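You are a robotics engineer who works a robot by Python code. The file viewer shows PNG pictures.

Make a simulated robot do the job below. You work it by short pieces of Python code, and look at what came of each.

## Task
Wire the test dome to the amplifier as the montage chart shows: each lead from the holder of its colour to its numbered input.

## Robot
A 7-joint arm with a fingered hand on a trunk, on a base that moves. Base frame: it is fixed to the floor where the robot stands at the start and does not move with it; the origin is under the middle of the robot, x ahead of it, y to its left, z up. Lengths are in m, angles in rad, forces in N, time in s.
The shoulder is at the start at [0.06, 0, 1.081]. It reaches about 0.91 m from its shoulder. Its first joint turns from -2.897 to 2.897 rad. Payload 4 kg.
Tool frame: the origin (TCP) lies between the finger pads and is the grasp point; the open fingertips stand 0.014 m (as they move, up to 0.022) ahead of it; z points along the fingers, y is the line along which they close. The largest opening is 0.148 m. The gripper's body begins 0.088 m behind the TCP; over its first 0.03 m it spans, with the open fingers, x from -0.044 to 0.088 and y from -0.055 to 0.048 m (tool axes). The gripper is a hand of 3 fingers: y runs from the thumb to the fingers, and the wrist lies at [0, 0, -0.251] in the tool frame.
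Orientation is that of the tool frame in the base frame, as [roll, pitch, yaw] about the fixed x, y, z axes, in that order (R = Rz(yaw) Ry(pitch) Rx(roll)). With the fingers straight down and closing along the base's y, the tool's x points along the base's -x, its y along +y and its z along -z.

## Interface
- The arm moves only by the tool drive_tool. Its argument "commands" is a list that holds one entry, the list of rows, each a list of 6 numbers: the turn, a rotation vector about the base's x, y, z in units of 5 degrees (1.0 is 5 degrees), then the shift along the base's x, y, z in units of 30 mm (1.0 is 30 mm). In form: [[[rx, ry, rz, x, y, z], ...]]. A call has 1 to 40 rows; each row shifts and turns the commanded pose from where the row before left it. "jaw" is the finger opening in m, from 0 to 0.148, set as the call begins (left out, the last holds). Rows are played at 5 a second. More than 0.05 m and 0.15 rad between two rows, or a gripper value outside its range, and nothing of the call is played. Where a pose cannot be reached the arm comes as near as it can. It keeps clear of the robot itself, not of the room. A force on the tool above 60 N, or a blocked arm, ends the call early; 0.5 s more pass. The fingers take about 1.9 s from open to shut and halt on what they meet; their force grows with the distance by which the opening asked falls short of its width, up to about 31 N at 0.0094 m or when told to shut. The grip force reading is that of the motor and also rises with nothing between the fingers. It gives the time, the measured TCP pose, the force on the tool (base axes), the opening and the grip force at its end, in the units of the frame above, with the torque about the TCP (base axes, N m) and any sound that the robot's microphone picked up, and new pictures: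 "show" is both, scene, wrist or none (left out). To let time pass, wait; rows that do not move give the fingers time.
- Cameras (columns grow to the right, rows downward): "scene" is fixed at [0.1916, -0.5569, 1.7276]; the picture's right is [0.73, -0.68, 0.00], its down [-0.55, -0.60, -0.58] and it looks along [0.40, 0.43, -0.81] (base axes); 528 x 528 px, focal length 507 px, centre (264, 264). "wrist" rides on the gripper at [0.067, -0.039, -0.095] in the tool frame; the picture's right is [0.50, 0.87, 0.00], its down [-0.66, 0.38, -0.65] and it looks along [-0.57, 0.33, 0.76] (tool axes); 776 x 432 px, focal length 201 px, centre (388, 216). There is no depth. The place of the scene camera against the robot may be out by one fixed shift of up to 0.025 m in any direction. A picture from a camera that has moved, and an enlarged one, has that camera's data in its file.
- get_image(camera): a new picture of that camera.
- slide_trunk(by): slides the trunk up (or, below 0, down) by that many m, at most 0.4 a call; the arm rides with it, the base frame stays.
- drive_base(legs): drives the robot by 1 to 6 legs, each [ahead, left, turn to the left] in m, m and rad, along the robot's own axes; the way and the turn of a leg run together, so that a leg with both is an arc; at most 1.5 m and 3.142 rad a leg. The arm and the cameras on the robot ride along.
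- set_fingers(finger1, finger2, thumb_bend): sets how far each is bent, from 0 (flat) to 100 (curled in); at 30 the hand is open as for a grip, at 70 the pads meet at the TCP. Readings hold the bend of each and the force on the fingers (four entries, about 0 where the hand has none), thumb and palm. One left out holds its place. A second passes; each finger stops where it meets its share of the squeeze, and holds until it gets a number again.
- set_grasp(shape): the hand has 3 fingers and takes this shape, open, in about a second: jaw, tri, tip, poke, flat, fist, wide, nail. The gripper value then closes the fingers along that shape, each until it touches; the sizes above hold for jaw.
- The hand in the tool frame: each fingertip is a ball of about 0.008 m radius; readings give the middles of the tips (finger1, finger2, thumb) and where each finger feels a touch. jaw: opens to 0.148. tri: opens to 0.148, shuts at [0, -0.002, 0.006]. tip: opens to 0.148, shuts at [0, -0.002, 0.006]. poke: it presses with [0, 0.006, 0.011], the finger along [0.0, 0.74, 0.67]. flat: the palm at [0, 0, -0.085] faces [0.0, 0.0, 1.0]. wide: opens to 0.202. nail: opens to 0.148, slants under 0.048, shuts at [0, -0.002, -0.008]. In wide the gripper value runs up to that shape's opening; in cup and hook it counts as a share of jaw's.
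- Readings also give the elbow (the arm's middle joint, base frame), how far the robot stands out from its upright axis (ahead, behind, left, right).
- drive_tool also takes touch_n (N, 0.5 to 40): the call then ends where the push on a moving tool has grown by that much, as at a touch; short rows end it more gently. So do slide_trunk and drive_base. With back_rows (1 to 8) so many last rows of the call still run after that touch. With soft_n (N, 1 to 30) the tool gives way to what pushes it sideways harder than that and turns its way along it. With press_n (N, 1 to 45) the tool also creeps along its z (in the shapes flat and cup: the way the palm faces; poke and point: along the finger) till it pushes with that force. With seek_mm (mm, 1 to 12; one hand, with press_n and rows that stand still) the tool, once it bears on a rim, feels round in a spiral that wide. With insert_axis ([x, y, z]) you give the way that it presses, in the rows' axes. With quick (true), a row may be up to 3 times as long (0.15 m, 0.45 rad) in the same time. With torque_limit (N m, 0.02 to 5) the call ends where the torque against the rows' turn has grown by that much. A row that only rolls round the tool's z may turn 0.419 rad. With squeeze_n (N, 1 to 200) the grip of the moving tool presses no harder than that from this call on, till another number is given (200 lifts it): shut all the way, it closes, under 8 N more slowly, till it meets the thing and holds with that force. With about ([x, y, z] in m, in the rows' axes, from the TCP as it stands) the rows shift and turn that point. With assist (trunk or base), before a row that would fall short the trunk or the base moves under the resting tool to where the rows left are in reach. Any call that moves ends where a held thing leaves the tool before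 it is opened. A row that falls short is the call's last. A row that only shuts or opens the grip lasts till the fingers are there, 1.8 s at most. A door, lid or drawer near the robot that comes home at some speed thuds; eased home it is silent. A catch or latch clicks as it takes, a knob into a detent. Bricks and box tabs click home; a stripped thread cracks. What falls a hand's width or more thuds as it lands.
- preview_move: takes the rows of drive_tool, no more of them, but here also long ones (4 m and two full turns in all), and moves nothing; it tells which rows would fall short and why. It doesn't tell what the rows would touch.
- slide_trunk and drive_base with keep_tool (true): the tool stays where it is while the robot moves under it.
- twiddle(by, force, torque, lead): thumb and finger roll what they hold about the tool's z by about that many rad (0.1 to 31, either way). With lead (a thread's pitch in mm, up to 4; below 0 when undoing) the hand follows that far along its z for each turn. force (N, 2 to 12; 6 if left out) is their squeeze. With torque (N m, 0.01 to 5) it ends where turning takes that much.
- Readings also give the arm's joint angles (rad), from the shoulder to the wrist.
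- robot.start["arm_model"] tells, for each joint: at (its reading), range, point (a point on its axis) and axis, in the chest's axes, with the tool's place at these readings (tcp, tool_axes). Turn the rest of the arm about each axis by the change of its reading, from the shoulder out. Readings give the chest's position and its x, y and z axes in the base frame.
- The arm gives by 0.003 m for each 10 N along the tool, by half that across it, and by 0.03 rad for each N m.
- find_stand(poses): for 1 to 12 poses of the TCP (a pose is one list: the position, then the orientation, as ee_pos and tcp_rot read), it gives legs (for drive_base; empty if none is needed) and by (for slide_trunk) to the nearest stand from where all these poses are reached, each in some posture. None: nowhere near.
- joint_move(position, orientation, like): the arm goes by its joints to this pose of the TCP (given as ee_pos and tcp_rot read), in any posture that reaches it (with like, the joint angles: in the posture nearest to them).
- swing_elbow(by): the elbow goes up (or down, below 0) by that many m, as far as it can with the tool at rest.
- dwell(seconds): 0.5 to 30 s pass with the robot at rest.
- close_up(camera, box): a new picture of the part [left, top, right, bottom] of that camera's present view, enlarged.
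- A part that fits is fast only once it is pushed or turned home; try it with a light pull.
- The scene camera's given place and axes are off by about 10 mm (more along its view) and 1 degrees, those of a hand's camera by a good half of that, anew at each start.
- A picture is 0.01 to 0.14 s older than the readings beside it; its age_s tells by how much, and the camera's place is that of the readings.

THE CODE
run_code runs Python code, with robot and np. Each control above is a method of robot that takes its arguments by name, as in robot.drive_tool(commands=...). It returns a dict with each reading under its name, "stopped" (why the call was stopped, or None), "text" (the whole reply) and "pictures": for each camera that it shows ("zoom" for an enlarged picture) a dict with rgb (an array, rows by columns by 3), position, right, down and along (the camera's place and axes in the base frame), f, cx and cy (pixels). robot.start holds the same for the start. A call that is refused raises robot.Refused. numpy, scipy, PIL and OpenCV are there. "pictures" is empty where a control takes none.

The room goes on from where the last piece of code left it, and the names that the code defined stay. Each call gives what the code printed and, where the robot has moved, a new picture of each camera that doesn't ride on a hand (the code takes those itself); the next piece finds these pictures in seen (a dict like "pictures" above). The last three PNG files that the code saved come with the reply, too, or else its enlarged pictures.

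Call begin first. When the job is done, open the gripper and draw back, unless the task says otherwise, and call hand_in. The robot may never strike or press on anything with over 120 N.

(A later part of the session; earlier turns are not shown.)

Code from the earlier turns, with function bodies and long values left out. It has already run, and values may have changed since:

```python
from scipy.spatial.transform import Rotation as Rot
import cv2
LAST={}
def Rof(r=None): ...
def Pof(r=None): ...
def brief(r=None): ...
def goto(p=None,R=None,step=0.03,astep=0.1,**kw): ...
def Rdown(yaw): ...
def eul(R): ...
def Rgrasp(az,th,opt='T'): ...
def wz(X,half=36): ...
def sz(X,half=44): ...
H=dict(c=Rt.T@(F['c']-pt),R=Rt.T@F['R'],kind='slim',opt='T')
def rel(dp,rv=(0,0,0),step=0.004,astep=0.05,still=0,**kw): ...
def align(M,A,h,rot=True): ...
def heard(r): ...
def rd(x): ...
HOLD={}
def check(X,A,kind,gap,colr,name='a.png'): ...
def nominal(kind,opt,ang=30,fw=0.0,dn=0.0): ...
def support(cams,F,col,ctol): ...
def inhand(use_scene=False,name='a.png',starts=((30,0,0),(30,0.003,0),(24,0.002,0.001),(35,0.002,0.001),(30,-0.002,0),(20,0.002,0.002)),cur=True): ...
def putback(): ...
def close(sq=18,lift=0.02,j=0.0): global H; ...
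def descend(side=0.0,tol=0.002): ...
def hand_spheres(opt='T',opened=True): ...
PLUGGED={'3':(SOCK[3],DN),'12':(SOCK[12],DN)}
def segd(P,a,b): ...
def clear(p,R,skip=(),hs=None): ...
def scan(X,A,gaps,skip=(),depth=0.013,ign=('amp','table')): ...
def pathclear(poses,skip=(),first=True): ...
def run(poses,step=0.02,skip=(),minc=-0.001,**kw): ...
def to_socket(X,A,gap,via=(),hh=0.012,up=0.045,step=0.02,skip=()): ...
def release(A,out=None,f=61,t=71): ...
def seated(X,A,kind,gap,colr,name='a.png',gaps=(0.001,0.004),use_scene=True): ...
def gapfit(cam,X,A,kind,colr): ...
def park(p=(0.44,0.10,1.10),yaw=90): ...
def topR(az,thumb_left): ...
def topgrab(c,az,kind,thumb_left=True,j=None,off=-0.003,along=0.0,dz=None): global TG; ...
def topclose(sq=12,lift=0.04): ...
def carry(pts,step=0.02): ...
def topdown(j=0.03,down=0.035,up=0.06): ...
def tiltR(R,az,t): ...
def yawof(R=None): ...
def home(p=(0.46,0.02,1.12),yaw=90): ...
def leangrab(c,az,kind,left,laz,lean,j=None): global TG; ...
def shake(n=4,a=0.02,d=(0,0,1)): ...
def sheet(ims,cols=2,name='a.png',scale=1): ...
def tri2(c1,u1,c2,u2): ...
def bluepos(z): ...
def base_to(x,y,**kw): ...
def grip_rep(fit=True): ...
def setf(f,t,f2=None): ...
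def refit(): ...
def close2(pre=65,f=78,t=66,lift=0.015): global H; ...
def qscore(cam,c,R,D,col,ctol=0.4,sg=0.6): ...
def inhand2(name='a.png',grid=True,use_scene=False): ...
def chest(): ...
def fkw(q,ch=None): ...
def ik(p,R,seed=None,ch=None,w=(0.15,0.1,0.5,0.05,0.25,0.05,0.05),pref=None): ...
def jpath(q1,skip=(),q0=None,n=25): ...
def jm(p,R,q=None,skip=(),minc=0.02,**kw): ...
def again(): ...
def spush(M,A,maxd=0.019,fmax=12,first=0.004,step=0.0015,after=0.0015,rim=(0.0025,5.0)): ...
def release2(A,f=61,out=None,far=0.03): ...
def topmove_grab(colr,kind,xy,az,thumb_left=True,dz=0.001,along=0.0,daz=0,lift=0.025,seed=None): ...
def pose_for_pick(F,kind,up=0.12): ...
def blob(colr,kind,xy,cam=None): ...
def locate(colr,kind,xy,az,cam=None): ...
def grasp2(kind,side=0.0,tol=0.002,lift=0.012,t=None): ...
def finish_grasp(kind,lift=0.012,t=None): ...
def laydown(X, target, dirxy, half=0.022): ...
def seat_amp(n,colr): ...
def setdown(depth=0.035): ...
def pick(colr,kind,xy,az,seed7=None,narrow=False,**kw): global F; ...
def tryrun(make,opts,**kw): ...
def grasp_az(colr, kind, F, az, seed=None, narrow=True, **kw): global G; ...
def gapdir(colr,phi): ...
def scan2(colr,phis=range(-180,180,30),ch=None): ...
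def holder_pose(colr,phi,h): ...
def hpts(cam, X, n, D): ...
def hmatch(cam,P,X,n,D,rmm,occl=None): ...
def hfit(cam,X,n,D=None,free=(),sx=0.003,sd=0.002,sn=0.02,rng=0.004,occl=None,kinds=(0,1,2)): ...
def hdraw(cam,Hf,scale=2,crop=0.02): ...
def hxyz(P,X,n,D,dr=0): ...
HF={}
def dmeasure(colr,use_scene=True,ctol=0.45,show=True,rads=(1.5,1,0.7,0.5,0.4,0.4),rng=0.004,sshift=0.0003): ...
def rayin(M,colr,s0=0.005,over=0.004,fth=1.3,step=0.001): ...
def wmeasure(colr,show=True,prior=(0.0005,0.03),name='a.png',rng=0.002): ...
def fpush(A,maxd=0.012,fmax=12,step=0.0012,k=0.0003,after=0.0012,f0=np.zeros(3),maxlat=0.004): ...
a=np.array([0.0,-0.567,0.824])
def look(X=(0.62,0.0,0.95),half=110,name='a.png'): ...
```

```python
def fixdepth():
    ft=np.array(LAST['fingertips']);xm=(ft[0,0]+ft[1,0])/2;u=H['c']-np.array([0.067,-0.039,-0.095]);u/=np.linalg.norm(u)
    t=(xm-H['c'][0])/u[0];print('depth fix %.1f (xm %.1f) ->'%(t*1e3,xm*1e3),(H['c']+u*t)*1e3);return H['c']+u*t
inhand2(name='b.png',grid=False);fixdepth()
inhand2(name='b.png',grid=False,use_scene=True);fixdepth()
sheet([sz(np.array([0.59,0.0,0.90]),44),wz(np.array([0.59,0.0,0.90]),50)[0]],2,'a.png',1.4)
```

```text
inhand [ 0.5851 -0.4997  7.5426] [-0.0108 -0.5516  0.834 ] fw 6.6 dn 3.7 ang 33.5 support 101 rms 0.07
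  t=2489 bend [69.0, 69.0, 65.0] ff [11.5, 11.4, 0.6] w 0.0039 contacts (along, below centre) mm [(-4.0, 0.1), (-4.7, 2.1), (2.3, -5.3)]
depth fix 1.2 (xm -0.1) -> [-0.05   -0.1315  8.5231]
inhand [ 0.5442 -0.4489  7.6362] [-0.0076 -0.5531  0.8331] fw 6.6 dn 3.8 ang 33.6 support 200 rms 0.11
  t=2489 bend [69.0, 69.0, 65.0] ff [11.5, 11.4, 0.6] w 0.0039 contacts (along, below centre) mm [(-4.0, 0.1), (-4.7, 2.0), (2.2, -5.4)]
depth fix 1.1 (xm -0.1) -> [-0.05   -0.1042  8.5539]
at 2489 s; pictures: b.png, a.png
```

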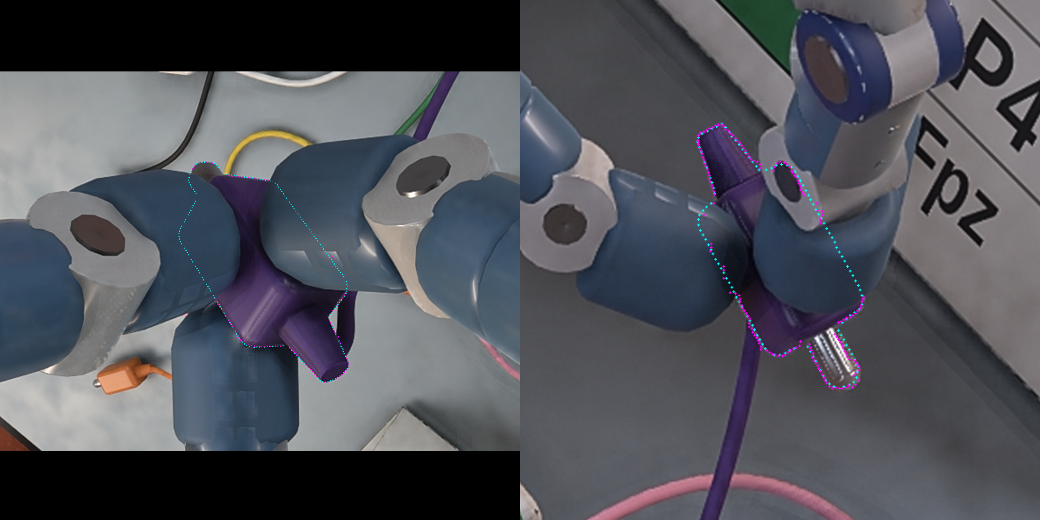

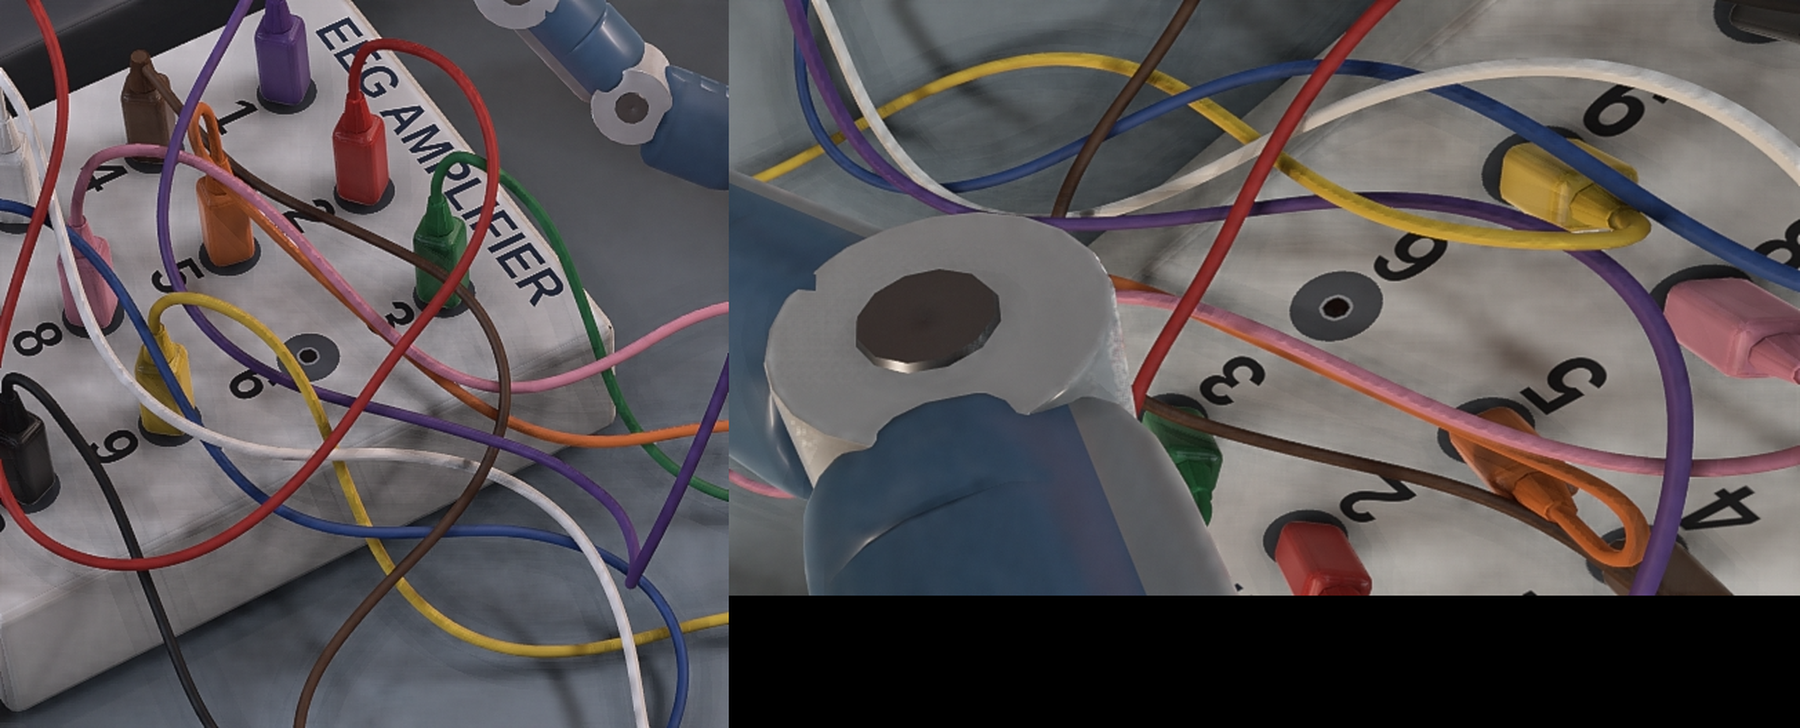

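```python
H['c']=(H['c']+fixdepth())/2
p2,Ri=holder_pose('purple',0,0.018);print(p2,eul(Ri))
run([((0.66,-0.03,1.20),Rgrasp(-99,10)),((0.67,0.10,1.22),Rgrasp(-99,7))],step=0.012);brief();grip_rep(False)
look((0.62,0.08,1.0))
```

```text
depth fix 1.1 (xm -0.1) -> [-0.05   -0.1042  8.5539]
[0.7065 0.341  0.9975] [-3.0069675733215404, -0.009012329756800108, 2.960645513429839]
every row is in reach
path [('p_3', 199, 0), ('p_9', 207, 0), ('p_12', 220, 0), ('amp', 222, 0)]
t=2494 pos [0.6704, 0.0992, 1.2185] rot [-3.016, 0.004, 2.984] F [-0.3, -0.7, 0.2] M [0.02, -0.05, 0.03] q [0.075, 0.447, 0.326, 1.115, -0.255, 1.646, -1.185] stopped: None
  t=2494 bend [69.0, 69.0, 65.0] ff [11.3, 11.4, 0.5] w 0.0039 contacts (along, below centre) mm [(-3.7, -0.1), (-5.8, 1.1), (1.9, -5.1)]
at 2494 s; pictures: scene, a.png
```

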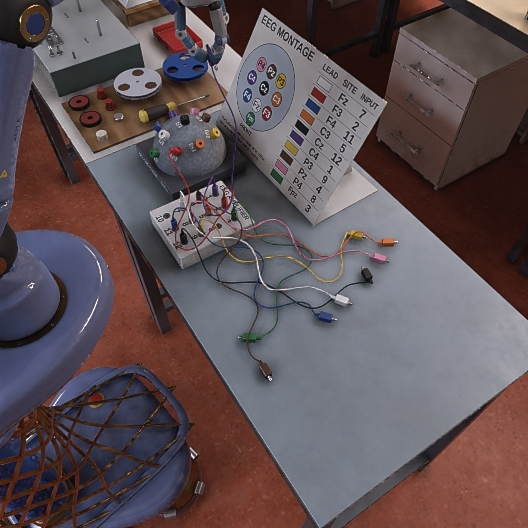

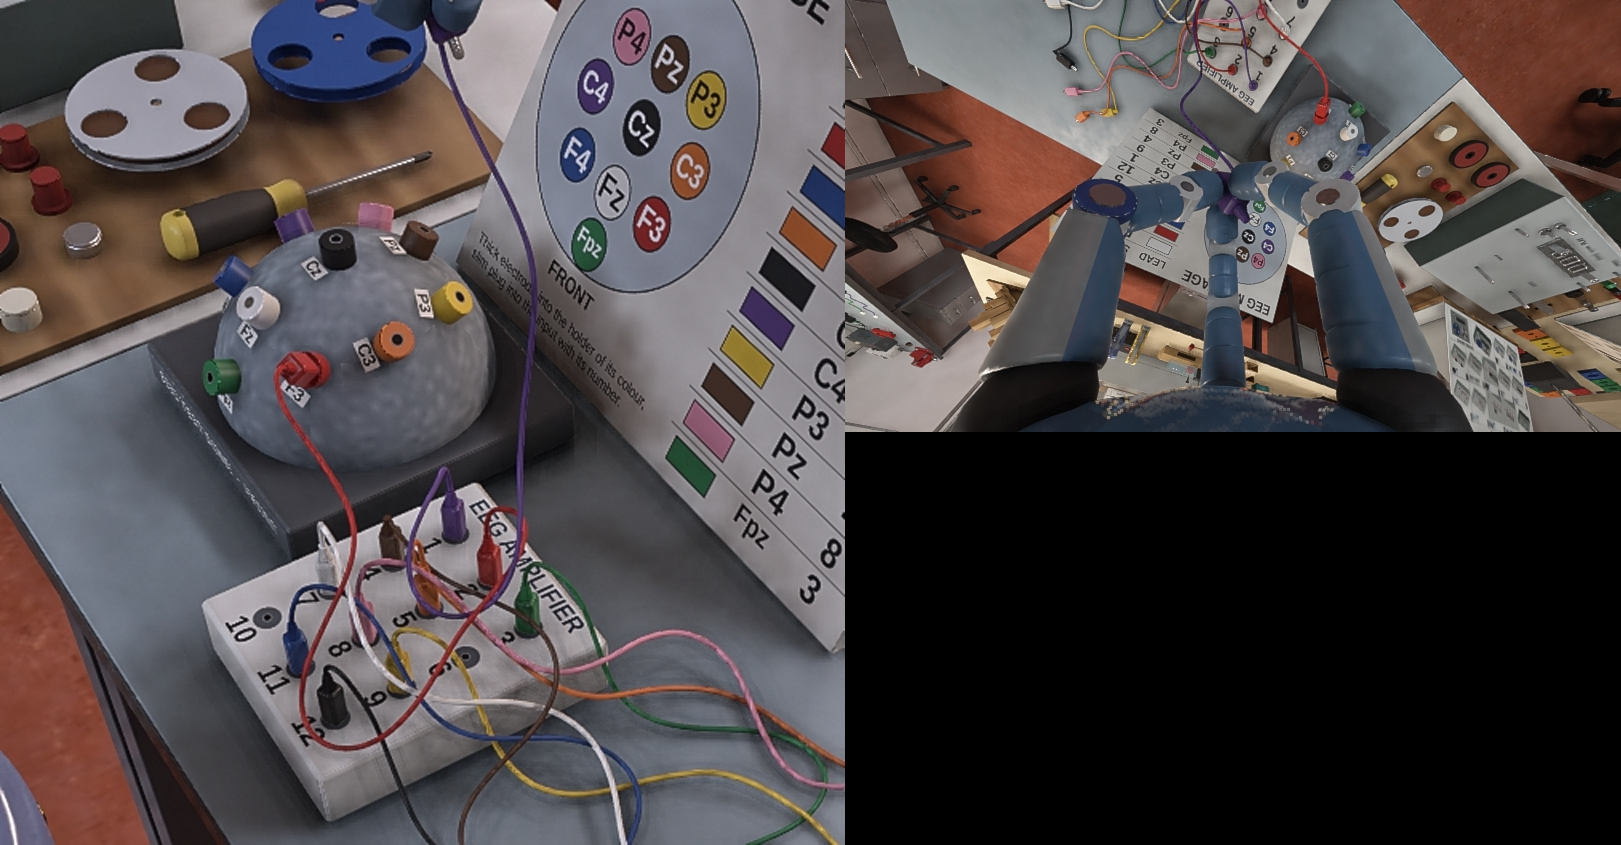

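```python
run([((0.665,0.24,1.24),Rgrasp(-99,7)),((0.665,0.37,1.17),Ri)],step=0.012);brief();grip_rep(False)
look((0.62,0.15,1.0))
```

```text
every row is in reach
path [('h_purple', 200, 1), ('h_black', 204, 1), ('h_blue', 210, 1), ('dome', 212, 1)]
t=2501 pos [0.6671, 0.3713, 1.1707] rot [-3.001, -0.001, 2.965] F [0.3, 0.0, -0.2] M [0.03, 0.01, 0.0] q [-0.565, 1.019, 0.274, 0.229, -0.347, 2.004, -0.785] stopped: None
  t=2501 bend [69.0, 69.0, 65.0] ff [11.2, 11.3, 0.5] w 0.0039 contacts (along, below centre) mm [(-4.9, -0.4), (-5.0, 0.5), (2.1, -5.5)]
at 2501 s; pictures: scene, a.png
```

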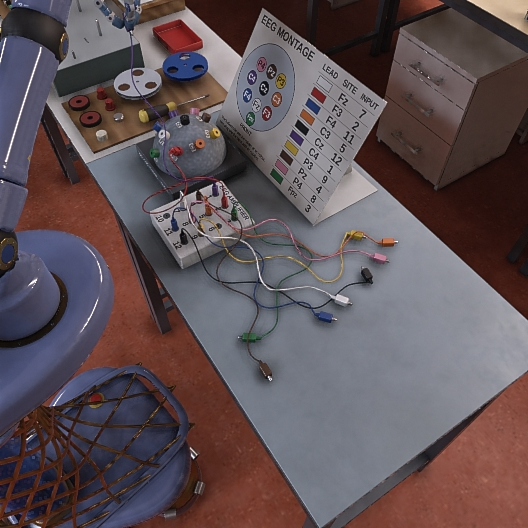

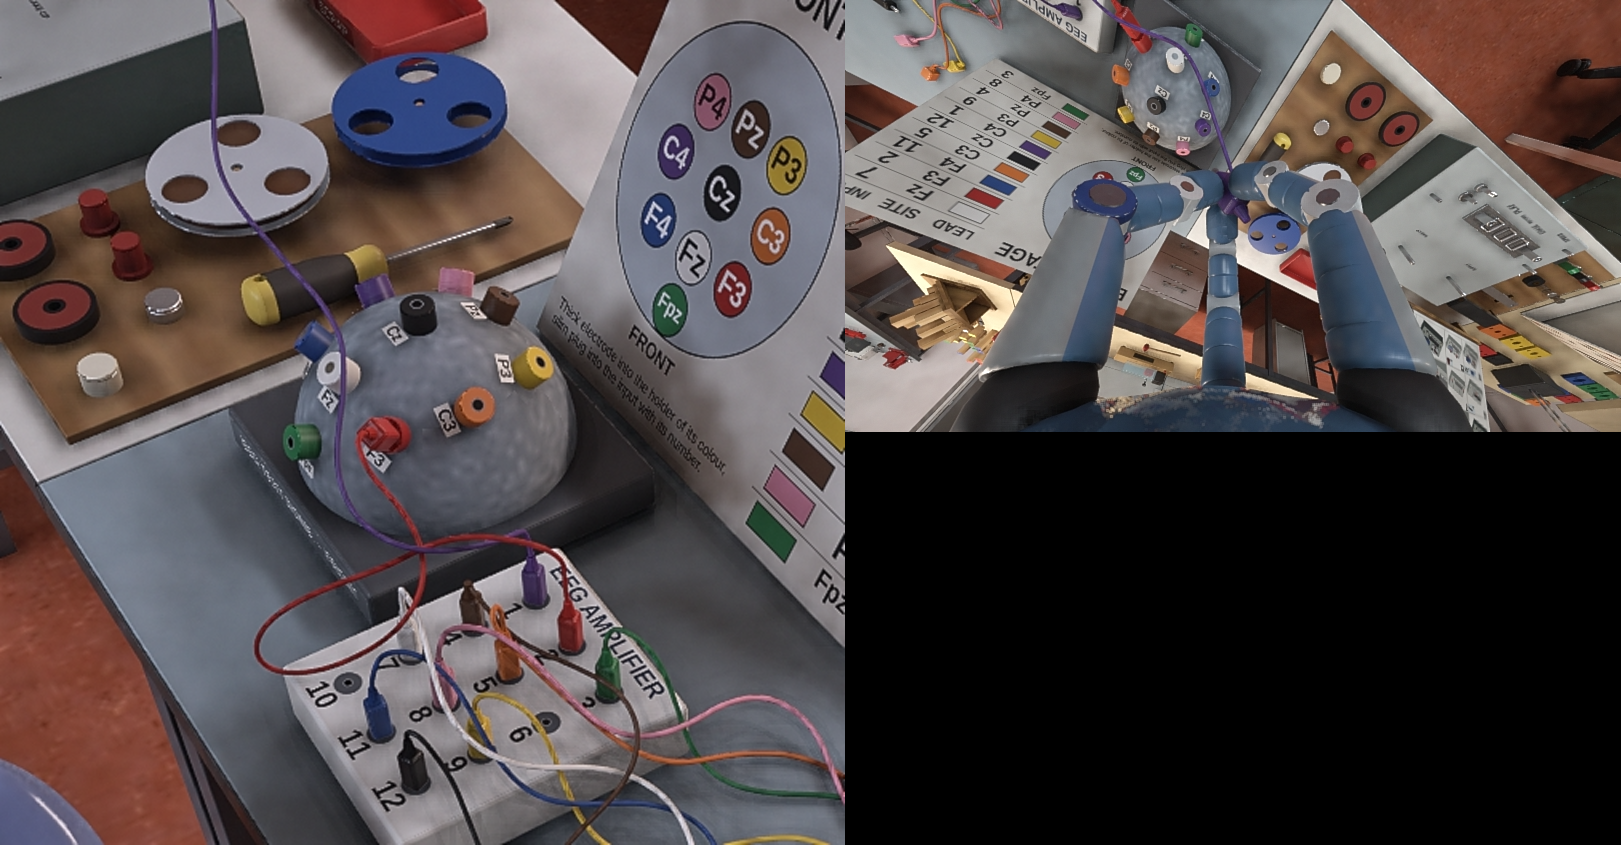

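```python
base_to(0.145,0.17,keep_tool=True);brief()
run([((0.735,0.36,1.13),Ri),((0.725,0.385,1.07),Ri)],step=0.012);brief();grip_rep(False)
look((0.66,0.24,1.0),70)
```

```text
base [0.1251, 0.0631, 0.017] None [0.6672, 0.3716, 1.1719]
t=2503 pos [0.6672, 0.3716, 1.1719] rot [-3.001, -0.003, 2.966] F [0.0, 1.2, -0.9] M [0.0, 0.0, -0.01] q [-0.574, 1.023, 0.182, 0.208, -0.265, 2.014, -0.805] stopped: None
would fall short: row 1, 2 (row 1: joint 6 at its end (1 is at the shoulder); short by 0.076 m and 0.0 rad; no clear posture reaches the last pose from here; it does with the base 0.1 m ahead and 0.0 to the left; it does with the tool turned by [0.157, -0.209, 0.017] rad about the base axes; with assist the robot looks for a place from which the rows are in reach)
Traceback (most recent call last):
  File "code243", line 2, in <module>
    run([((0.735,0.36,1.13),Ri),((0.725,0.385,1.07),Ri)],step=0.012);brief();grip_rep(False)
    ~~~^^^^^^^^^^^^^^^^^^^^^^^^^^^^^^^^^^^^^^^^^^^^^^^^^^^^^^^^^^^^^
  File "code69", line 13, in run
    if not txt.startswith('every'): raise Exception('reach')
                                    ^^^^^^^^^^^^^^^^^^^^^^^^
Exception: reach
at 2503 s; pictures: scene
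```

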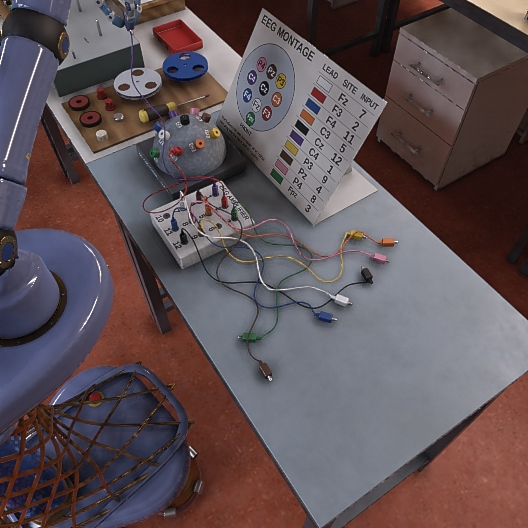

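```python
run([((0.665,0.25,1.15),Ri)],step=0.012)
base_to(0.15,0.18);brief()
run([((0.735,0.36,1.12),Ri),((0.725,0.385,1.07),Ri)],step=0.012);brief();grip_rep(False)
look((0.66,0.24,1.0),70)
```

```text
every row is in reach
path [('h_black', 145, 0), ('dome', 164, 0), ('h_white', 164, 0), ('h_brown', 172, 0)]
base [0.1483, 0.1742, 0.012] None [0.692, 0.3663, 1.1478]
t=2507 pos [0.692, 0.3663, 1.1478] rot [-3.009, -0.012, 2.955] F [1.0, 0.3, -0.4] M [0.05, 0.01, 0.04] q [-0.288, 0.574, 0.204, 1.11, -0.208, 1.56, -0.894] stopped: None
every row is in reach
path [('h_purple', 116, 1), ('h_pink', 132, 1), ('dome', 134, 1), ('h_blue', 141, 1)]
t=2511 pos [0.7245, 0.3863, 1.0706] rot [-3.008, -0.008, 2.958] F [0.8, -0.2, -0.3] M [0.03, 0.0, -0.01] q [-0.311, 0.738, 0.192, 1.07, -0.232, 1.436, -0.871] stopped: None
  t=2511 bend [69.0, 69.0, 65.0] ff [11.1, 11.1, 0.4] w 0.0039 contacts (along, below centre) mm [(-4.9, -0.4), (-4.9, 0.1), (2.0, -6.3)]
at 2511 s; pictures: scene, a.png
```

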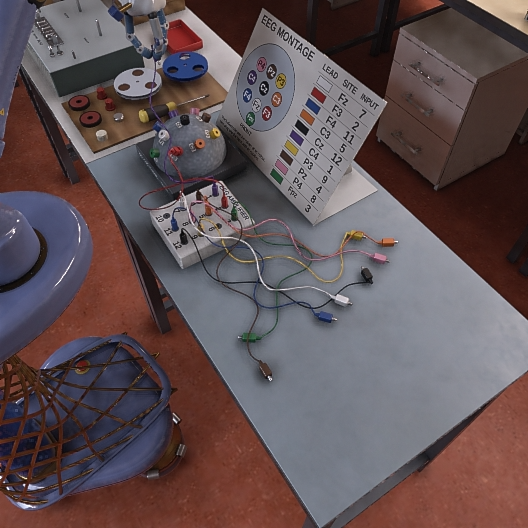

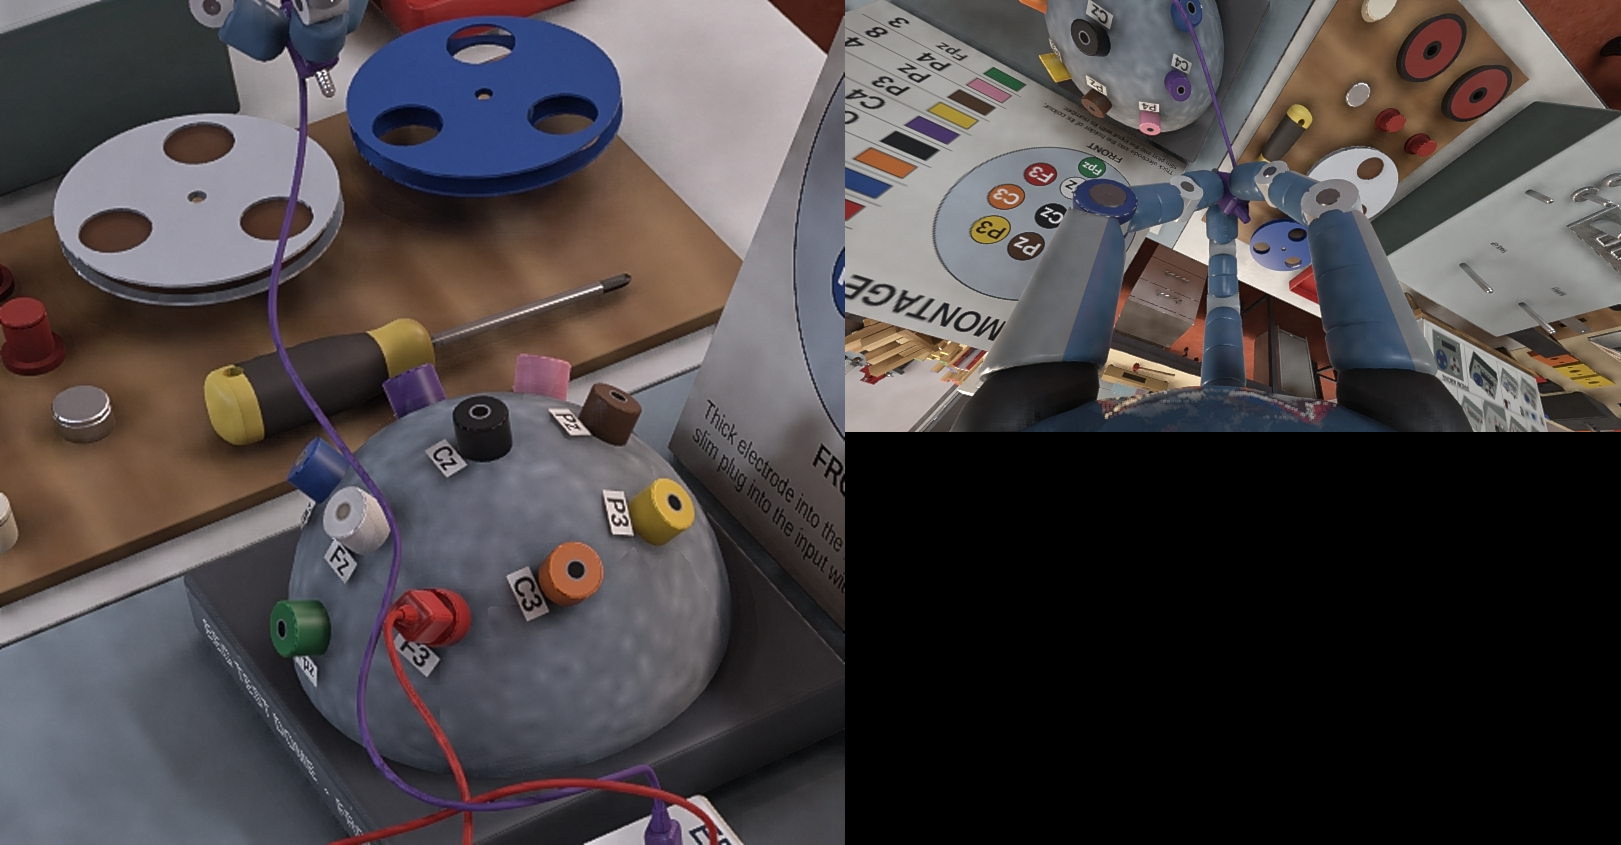

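```python
p1,Ri=holder_pose('purple',0,0.045)
run([(p1+[-0.012,0.012,0.0],Ri),(p1,Ri)],step=0.008,skip=('purple',));brief();grip_rep(False)
look((0.66,0.27,1.0),55)
```

```text
every row is in reach
path [('dome', 75, 1), ('h_pink', 81, 1), ('h_blue', 84, 1), ('h_black', 92, 1)]
t=2514 pos [0.7098, 0.3573, 1.017] rot [-3.006, -0.014, 2.968] F [0.2, -1.8, 0.4] M [0.04, -0.03, -0.03] q [-0.262, 0.693, 0.188, 1.321, -0.237, 1.232, -0.881] stopped: None
  t=2514 bend [69.0, 69.0, 65.0] ff [11.1, 11.1, 0.5] w 0.0039 contacts (along, below centre) mm [(-4.1, -0.0), (-4.7, -0.5), (0.9, -6.1)]
at 2514 s; pictures: scene, a.png
```

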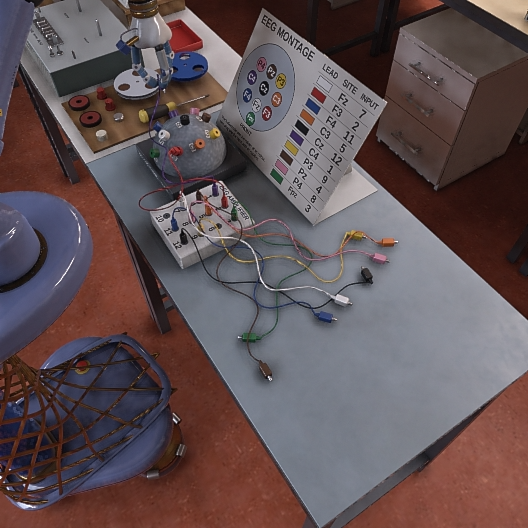

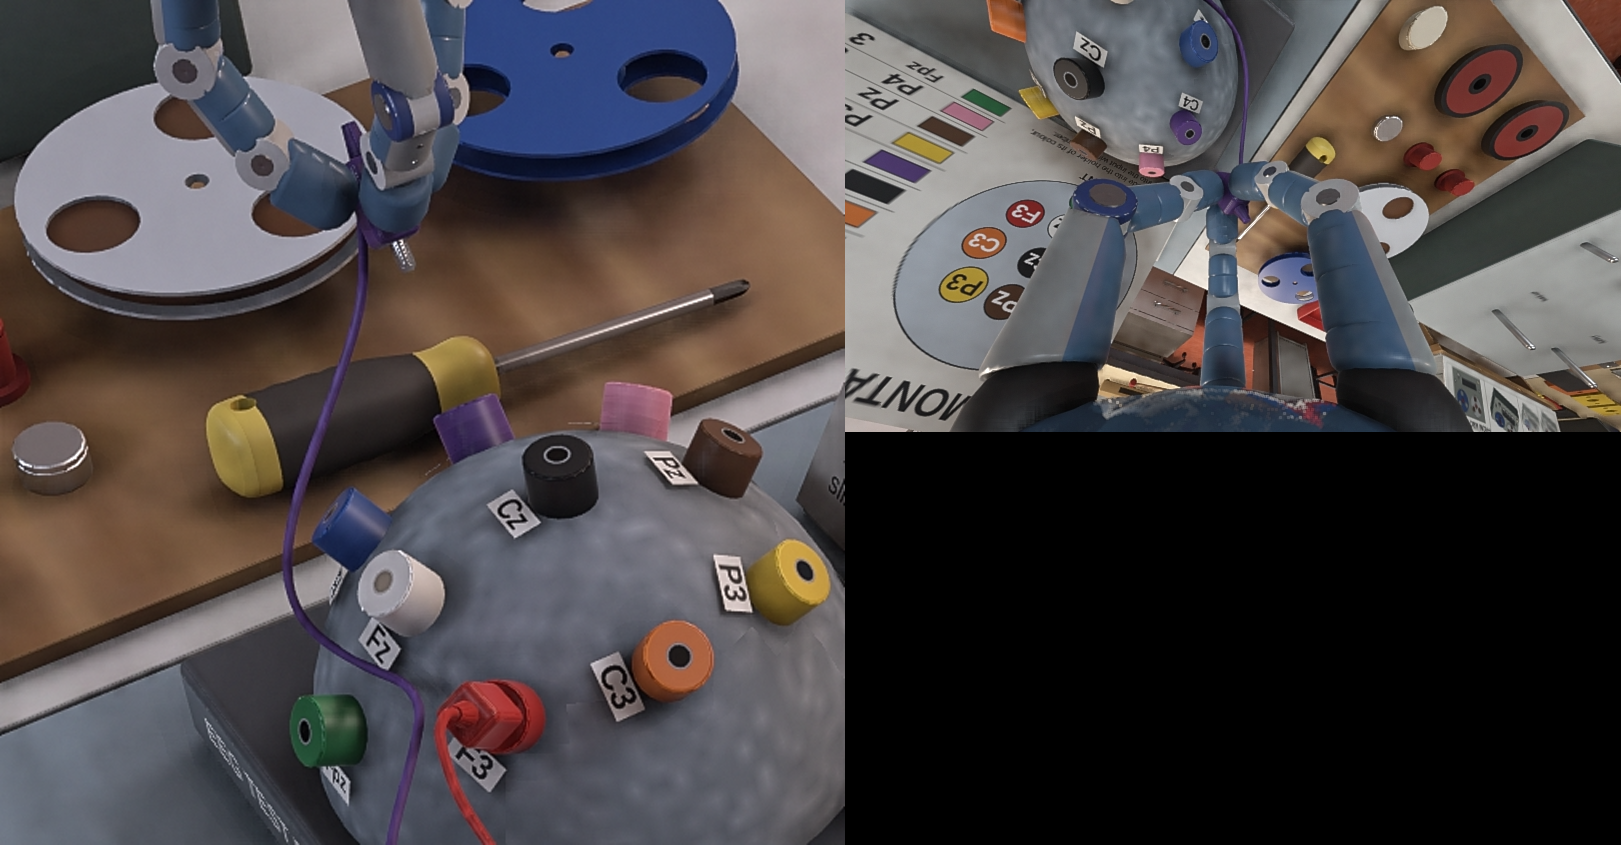

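```python
colr='purple';X,n=HOLD[colr];A=-n
p2,Ri=holder_pose(colr,0,0.014);run([(p2,Ri)],step=0.008,skip=(colr,))
M=dmeasure(colr,rads=(2.5,1.5,1,0.7,0.5,0.4),rng=0.005)
```

```text
every row is in reach
path [('dome', 44, 0), ('h_pink', 53, 0), ('h_blue', 55, 0), ('h_black', 62, 0)]
holder shift [1.3 1.4 0.4] sup 88 
 h 12.3 lat [ 0.3316 -1.2694  1.0448] tilt 2.8 inhand [-1.4077  0.3453 10.1339] [ 0.0116 -0.5904  0.807 ] n [103, 125] rms 0.12
at 2515 s; pictures: scene, a.png
```

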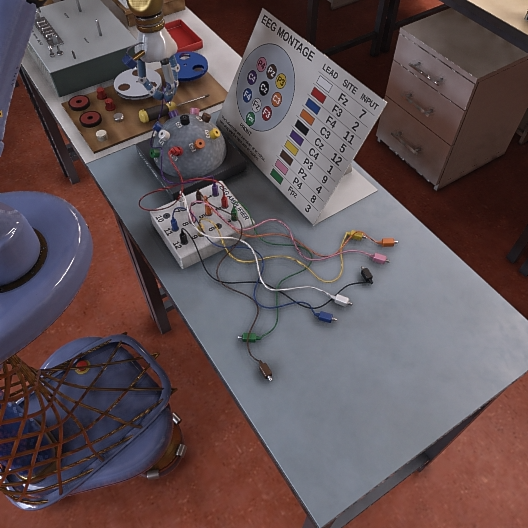

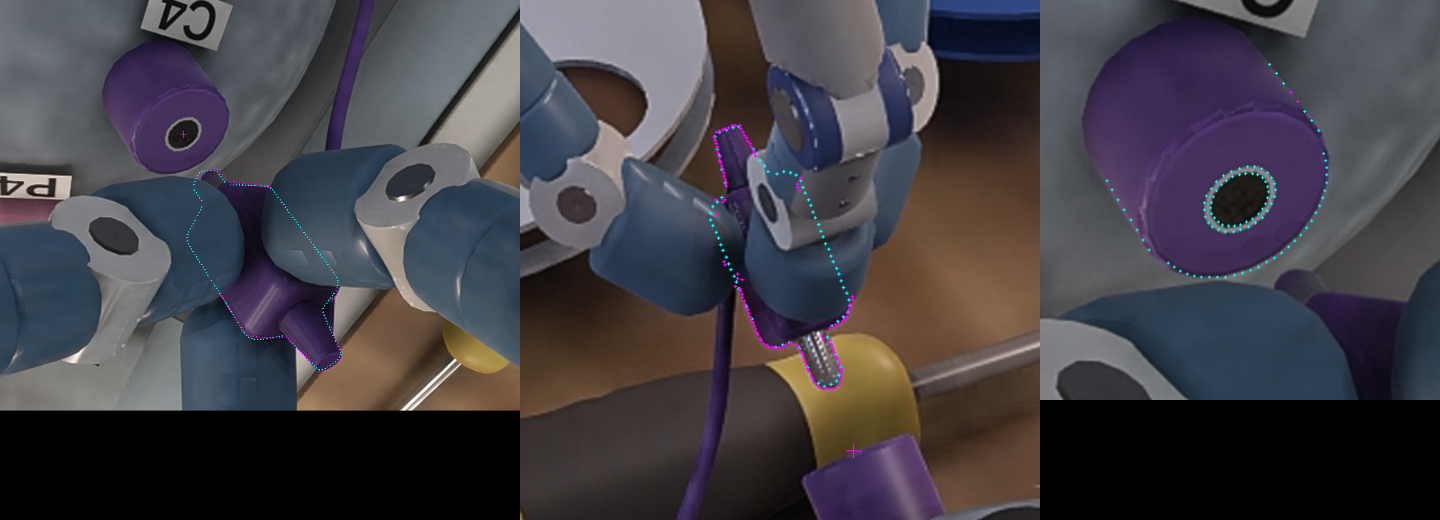

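```python
H.update(c=M['c'],R=M['R']);align(M,A,0.004);M=dmeasure(colr);H.update(c=M['c'],R=M['R'])
```

```text
holder shift [1.1 0.6 0.5] sup 72 
 h 3.7 lat [ 0.578  -0.5777  0.4084] tilt 0.8 inhand [-1.2591  0.1681  9.8445] [ 0.0136 -0.6001  0.7998] n [107, 134] rms 0.11
at 2516 s; pictures: scene, a.png
```

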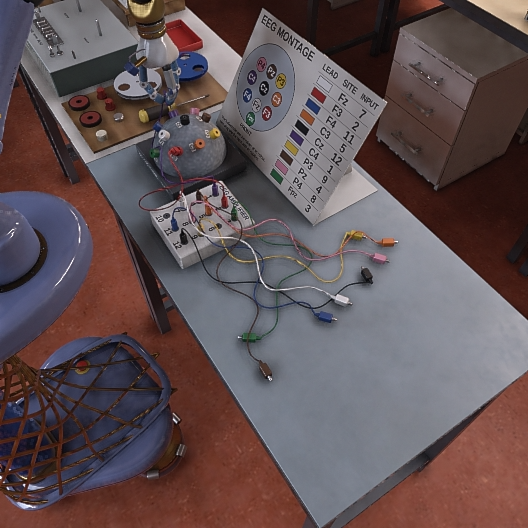

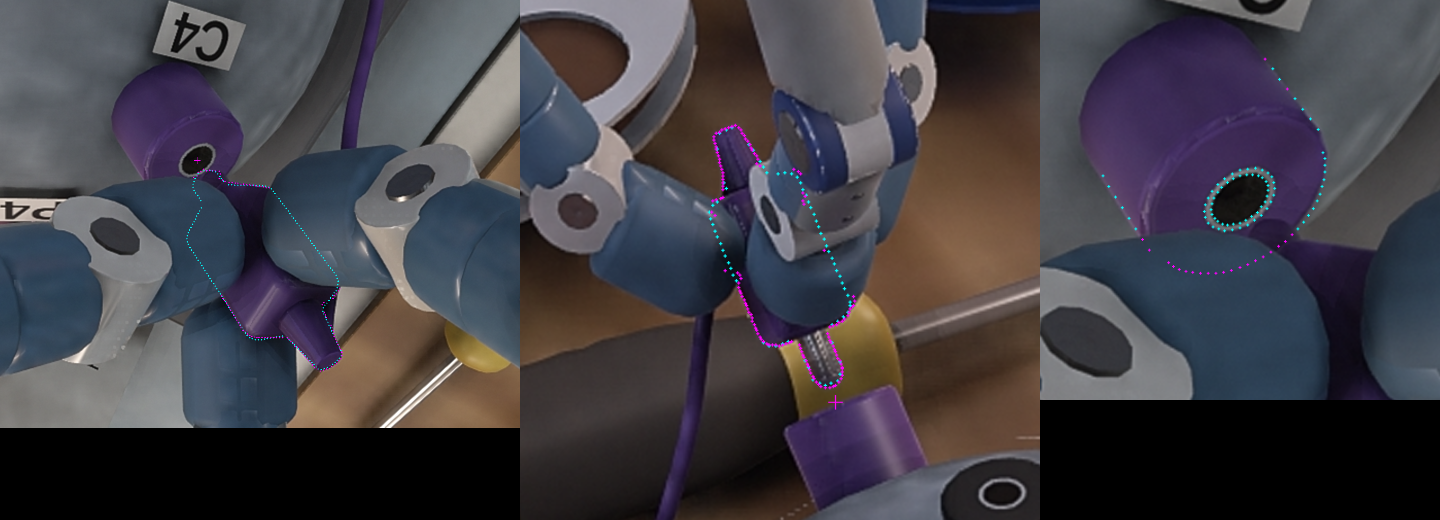

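```python
align(M,A,-0.001,rot=False)
ok=fpush(A,maxd=0.0125,fmax=11,step=0.0015,after=0.0015);print(ok);grip_rep(False)
z,b=wz(X+n*0.01,50);sheet([z,sz(X+n*0.01,30)],2,'a.png')
```

```text
d 0.6 fa 0.6 fl [ 0.1  0.1 -0.1] [11.3, 11.4, 0.6] [] 
d 2.4 fa 2.2 fl [ 0.2 -1.1  0.9] [10.9, 10.7, 4.4] [] 
d 3.8 fa 3.7 fl [-0.2 -1.3  1.1] [11.3, 10.9, 4.4] [] 
d 4.4 fa 4.4 fl [-0.2 -1.2  1. ] [11.5, 11.0, 4.2] [] 
d 5.6 fa 5.2 fl [-0.4 -1.3  1.2] [11.8, 11.0, 4.1] [] 
d 4.7 fa 7.1 fl [-0.9 -1.7  1.6] [12.1, 11.4, 4.2] [] 
d 7.3 fa 7.0 fl [-0.4 -1.1  1.1] [12.0, 11.3, 3.5] [] 
d 8.4 fa 6.2 fl [ 0.  -1.4  1.2] [11.8, 11.3, 3.6] ['heard: snap'] 
after d 10.5 fa 7.6 []
True
  t=2527 bend [69.0, 67.0, 67.0] ff [11.6, 11.7, 3.7] w 0.0019 contacts (along, below centre) mm [(-7.4, 0.2), (-8.2, 0.6), (-1.9, -5.6)]
at 2527 s; pictures: scene, a.png
```

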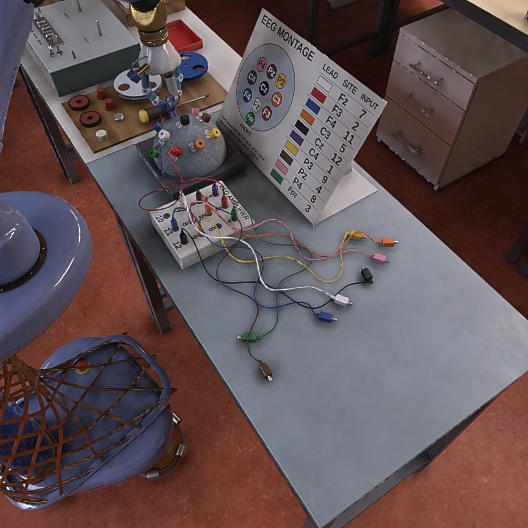

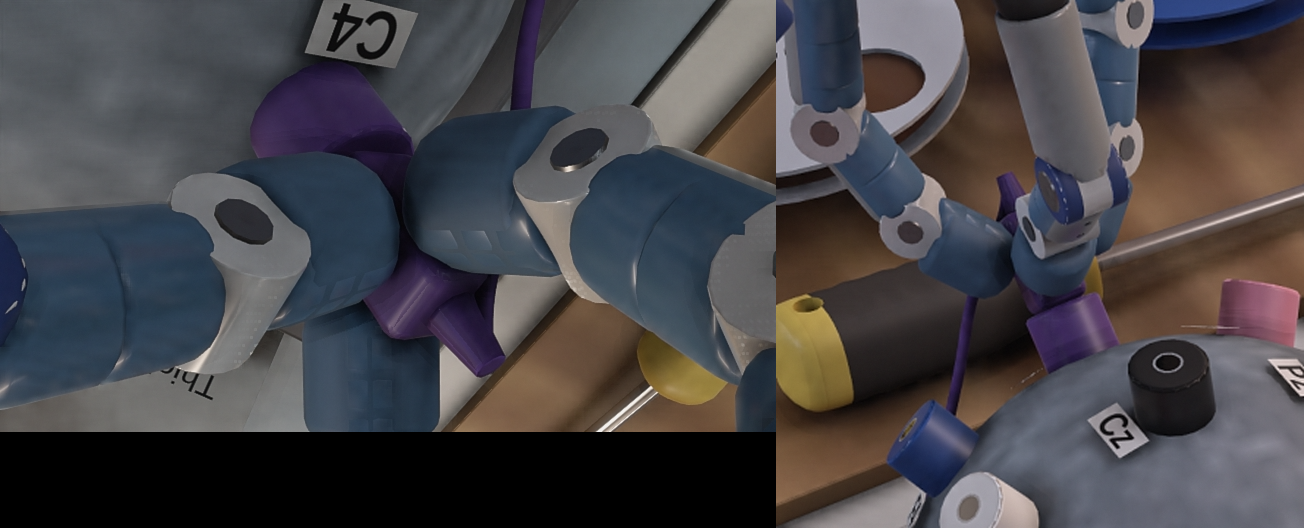

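```python
def finish_dome(colr,extra=0.001,back=0.05,out=None):
    X,n=HOLD[colr];A=-n
    if extra: r=rel(A*extra,step=0.001,still=3);print('press %.1f'%-(np.array(r['mean force'])@A),heard(r))
    release2(A,out=out);PLUGGED[colr]=(X,A)
    run([(Pof()-Rof()[:,2]*back,Rof())],step=0.008,skip=(colr,),touch_n=4)
    s=sz(X+n*0.012,30);z,b=wz(X+n*0.01,40)
    sheet([gapfit(s,X,A,'thick',colr),gapfit(z,X,A,'thick',colr),sz(np.array([0.66,0.23,0.96]),60)],3,'a.png')
finish_dome('purple')
```

```text
press 9.7 []
unloaded 9.6 -> [0.82, 1.36, 3.41] []
[0.0, 0.0, 0.1, 0.0, 1.1, 0.0] [0.0, -0.2, 0.8] [] [0.0003, -0.0153, 0.0063]
[0.0, -0.2, 0.3] None []
[-0.2, -0.3, -0.3] None []
every row is in reach
path [('dome', 55, 0), ('h_pink', 60, 0), ('h_blue', 61, 0), ('h_black', 64, 0)]
purple gap -0.4 score 0.71
purple gap 2.0 score 0.37
at 2537 s; pictures: scene, a.png
```

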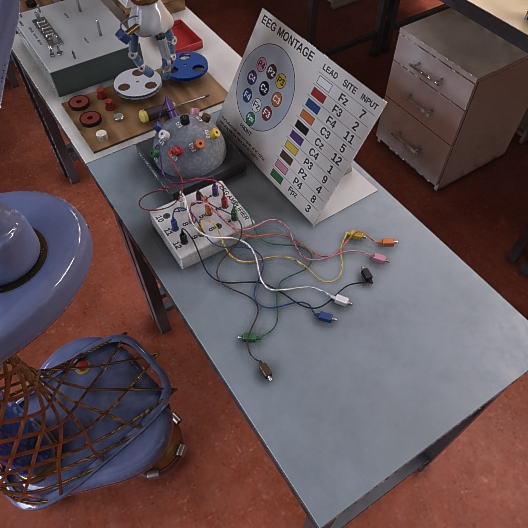

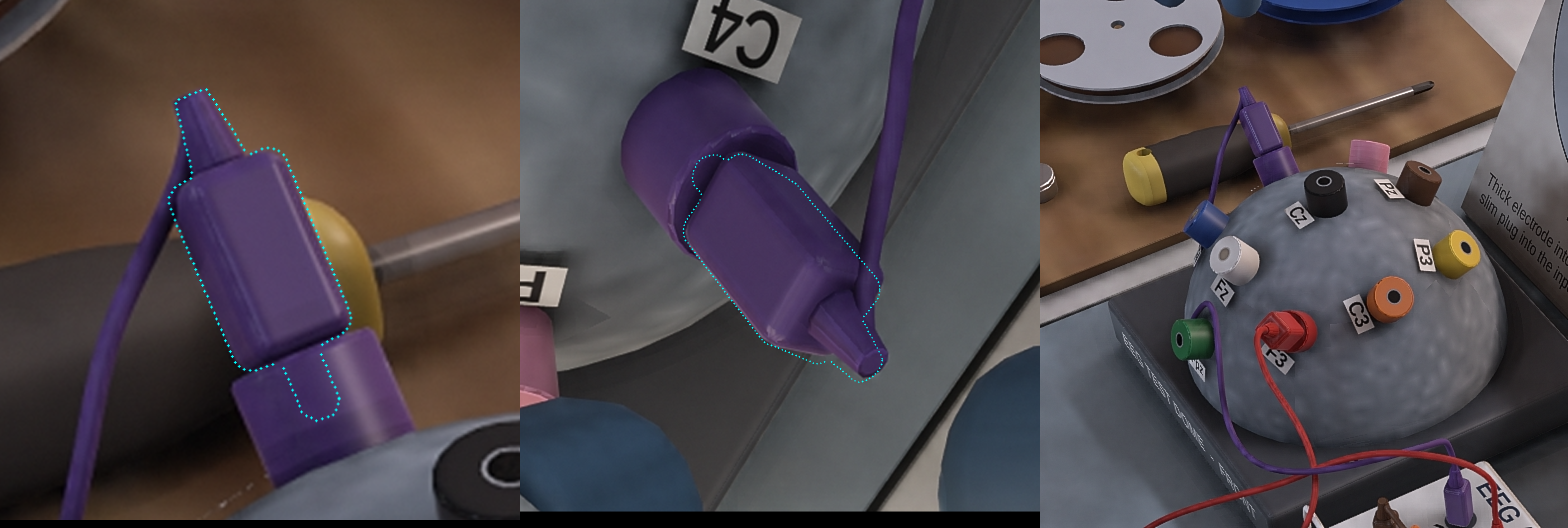

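```python
scan2('brown',range(-90,91,30))
run([((0.66,0.30,1.14),Rdown(170)),((0.55,0.0,1.15),Rdown(170)),((0.47,-0.18,1.12),Rdown(170))],step=0.03)
pick('brown','thick',(0.445,-0.28),-100)
```

```text
-90 gap az -100 tilt 50 wrist [0.9  0.37 1.15] yaw -11 [('chart', 13), ('h_pink', 22), ('dome', 22)]
-60 gap az -75 tilt 35 wrist [0.83 0.36 1.19] yaw 25 [('dome', 22), ('h_pink', 27), ('h_yellow', 37)]
-30 gap az -45 tilt 18 wrist [0.78 0.32 1.22] yaw 54 [('dome', 22), ('h_yellow', 33), ('h_pink', 35)]
0 gap az -10 tilt 2 wrist [0.74 0.24 1.24] yaw 80 [('dome', 22), ('h_black', 28), ('h_pink', 30)]
30 gap az 25 tilt 17 wrist [0.74 0.16 1.23] yaw 105 [('dome', 22), ('h_pink', 30), ('h_black', 33)]
60 gap az 54 tilt 33 wrist [0.78 0.1  1.2 ] yaw 134 [('dome', 22), ('h_yellow', 31), ('h_pink', 35)]
90 gap az 80 tilt 48 wrist [0.84 0.06 1.15] yaw 169 [('dome', 22), ('h_yellow', 23), ('h_black', 38)]
every row is in reach
path [('p_purple', 62, 0), ('h_purple', 92, 0), ('h_black', 99, 0), ('dome', 103, 0)]
located brown [ 0.4449 -0.2805  0.8595] az -103.7 198 0.12
q [ 0.74  0.51  0.06  2.17  1.49 -0.86  2.56]
jpath [('table', 119), ('p_12', 163), ('p_9', 164), ('p_11', 182)] z 0.99..1.12 mid [ 0.63 -0.23  1.05] lowest elbow/wrist 1.14
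t=2548 pos [0.4522, -0.253, 0.9933] rot [-2.185, 0.002, 2.898] F [0.6, -0.3, 0.1] M [0.0, -0.04, 0.02] q [0.731, 0.503, 0.047, 2.169, 1.501, -0.857, 2.555] stopped: None
every row is in reach
t=2550 pos [0.452, -0.253, 0.8933] rot [-2.183, 0.0, 2.906] F [0.2, -0.1, 0.3] M [0.01, -0.05, 0.03] q [0.71, 0.78, 0.021, 2.133, 1.29, -0.89, 2.868] stopped: None
wrist [ 0.4463 -0.282   0.8597] az -104.7 143 0.09 diff [ 1.3709 -1.5228  0.1816] cam-ee [0.2768 0.064  2.0698]
touch dz -2.4 xy [-1.2147  1.5861] [1.6, 0.6, 0.1, 0.0, 0.1, 0.0] [-0.1, 0.0, 2.3] [[0.0227, 0.0178, 0.0112], [-0.0216, 0.0161, 0.0112], None]
w 0.015 gf 19.6 bend [68.0, 68.0, 68.0] ff [16.2, 16.4, 0.1, 0.1, 9.5, 0.0] F [-0.7, -0.6, 0.5] 
  tips [[0.0119, 0.0045, 0.0037], [-0.0117, 0.0038, 0.0033], [0.0003, -0.0061, 0.0017]] 
  touch [[0.0069, 0.0047, 0.004], [-0.0083, 0.0035, 0.0039], [-0.0004, -0.0016, 0.0057]]
w 0.0149 gf 20.1 bend [68.0, 68.0, 68.0] ff [17.2, 17.5, 0.0, 0.0, 8.6, 0.0] F [-0.2, 0.6, 0.1] 
  tips [[0.0124, 0.0055, 0.0037], [-0.0117, 0.0038, 0.0033], [0.0003, -0.0061, 0.0017]] 
  touch [[0.0077, 0.0052, 0.004], [-0.0077, 0.0041, 0.0038], [0.0002, -0.0015, 0.0049]]
inhand [ 0.6401 -0.2291  7.182 ] [-0.007  -0.5776  0.8163] fw 6.0 dn 4.0 ang 35.3 support 100 rms 0.07
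  t=2561 bend [69.0, 69.0, 65.0] ff [11.3, 11.2, 0.3] w 0.0044 contacts (along, below centre) mm [(-4.6, 0.2), (-4.0, -0.7), (3.0, -5.1)]
t=2561 pos [0.4459, -0.2768, 0.8806] rot [-2.185, 0.0, 2.88] F [-0.6, 0.9, 0.5] M [0.0, 0.03, -0.02] q [0.742, 0.836, -0.005, 2.058, 1.283, -0.862, 2.85] stopped: None
at 2561 s; pictures: scene, a.png, b.png
```

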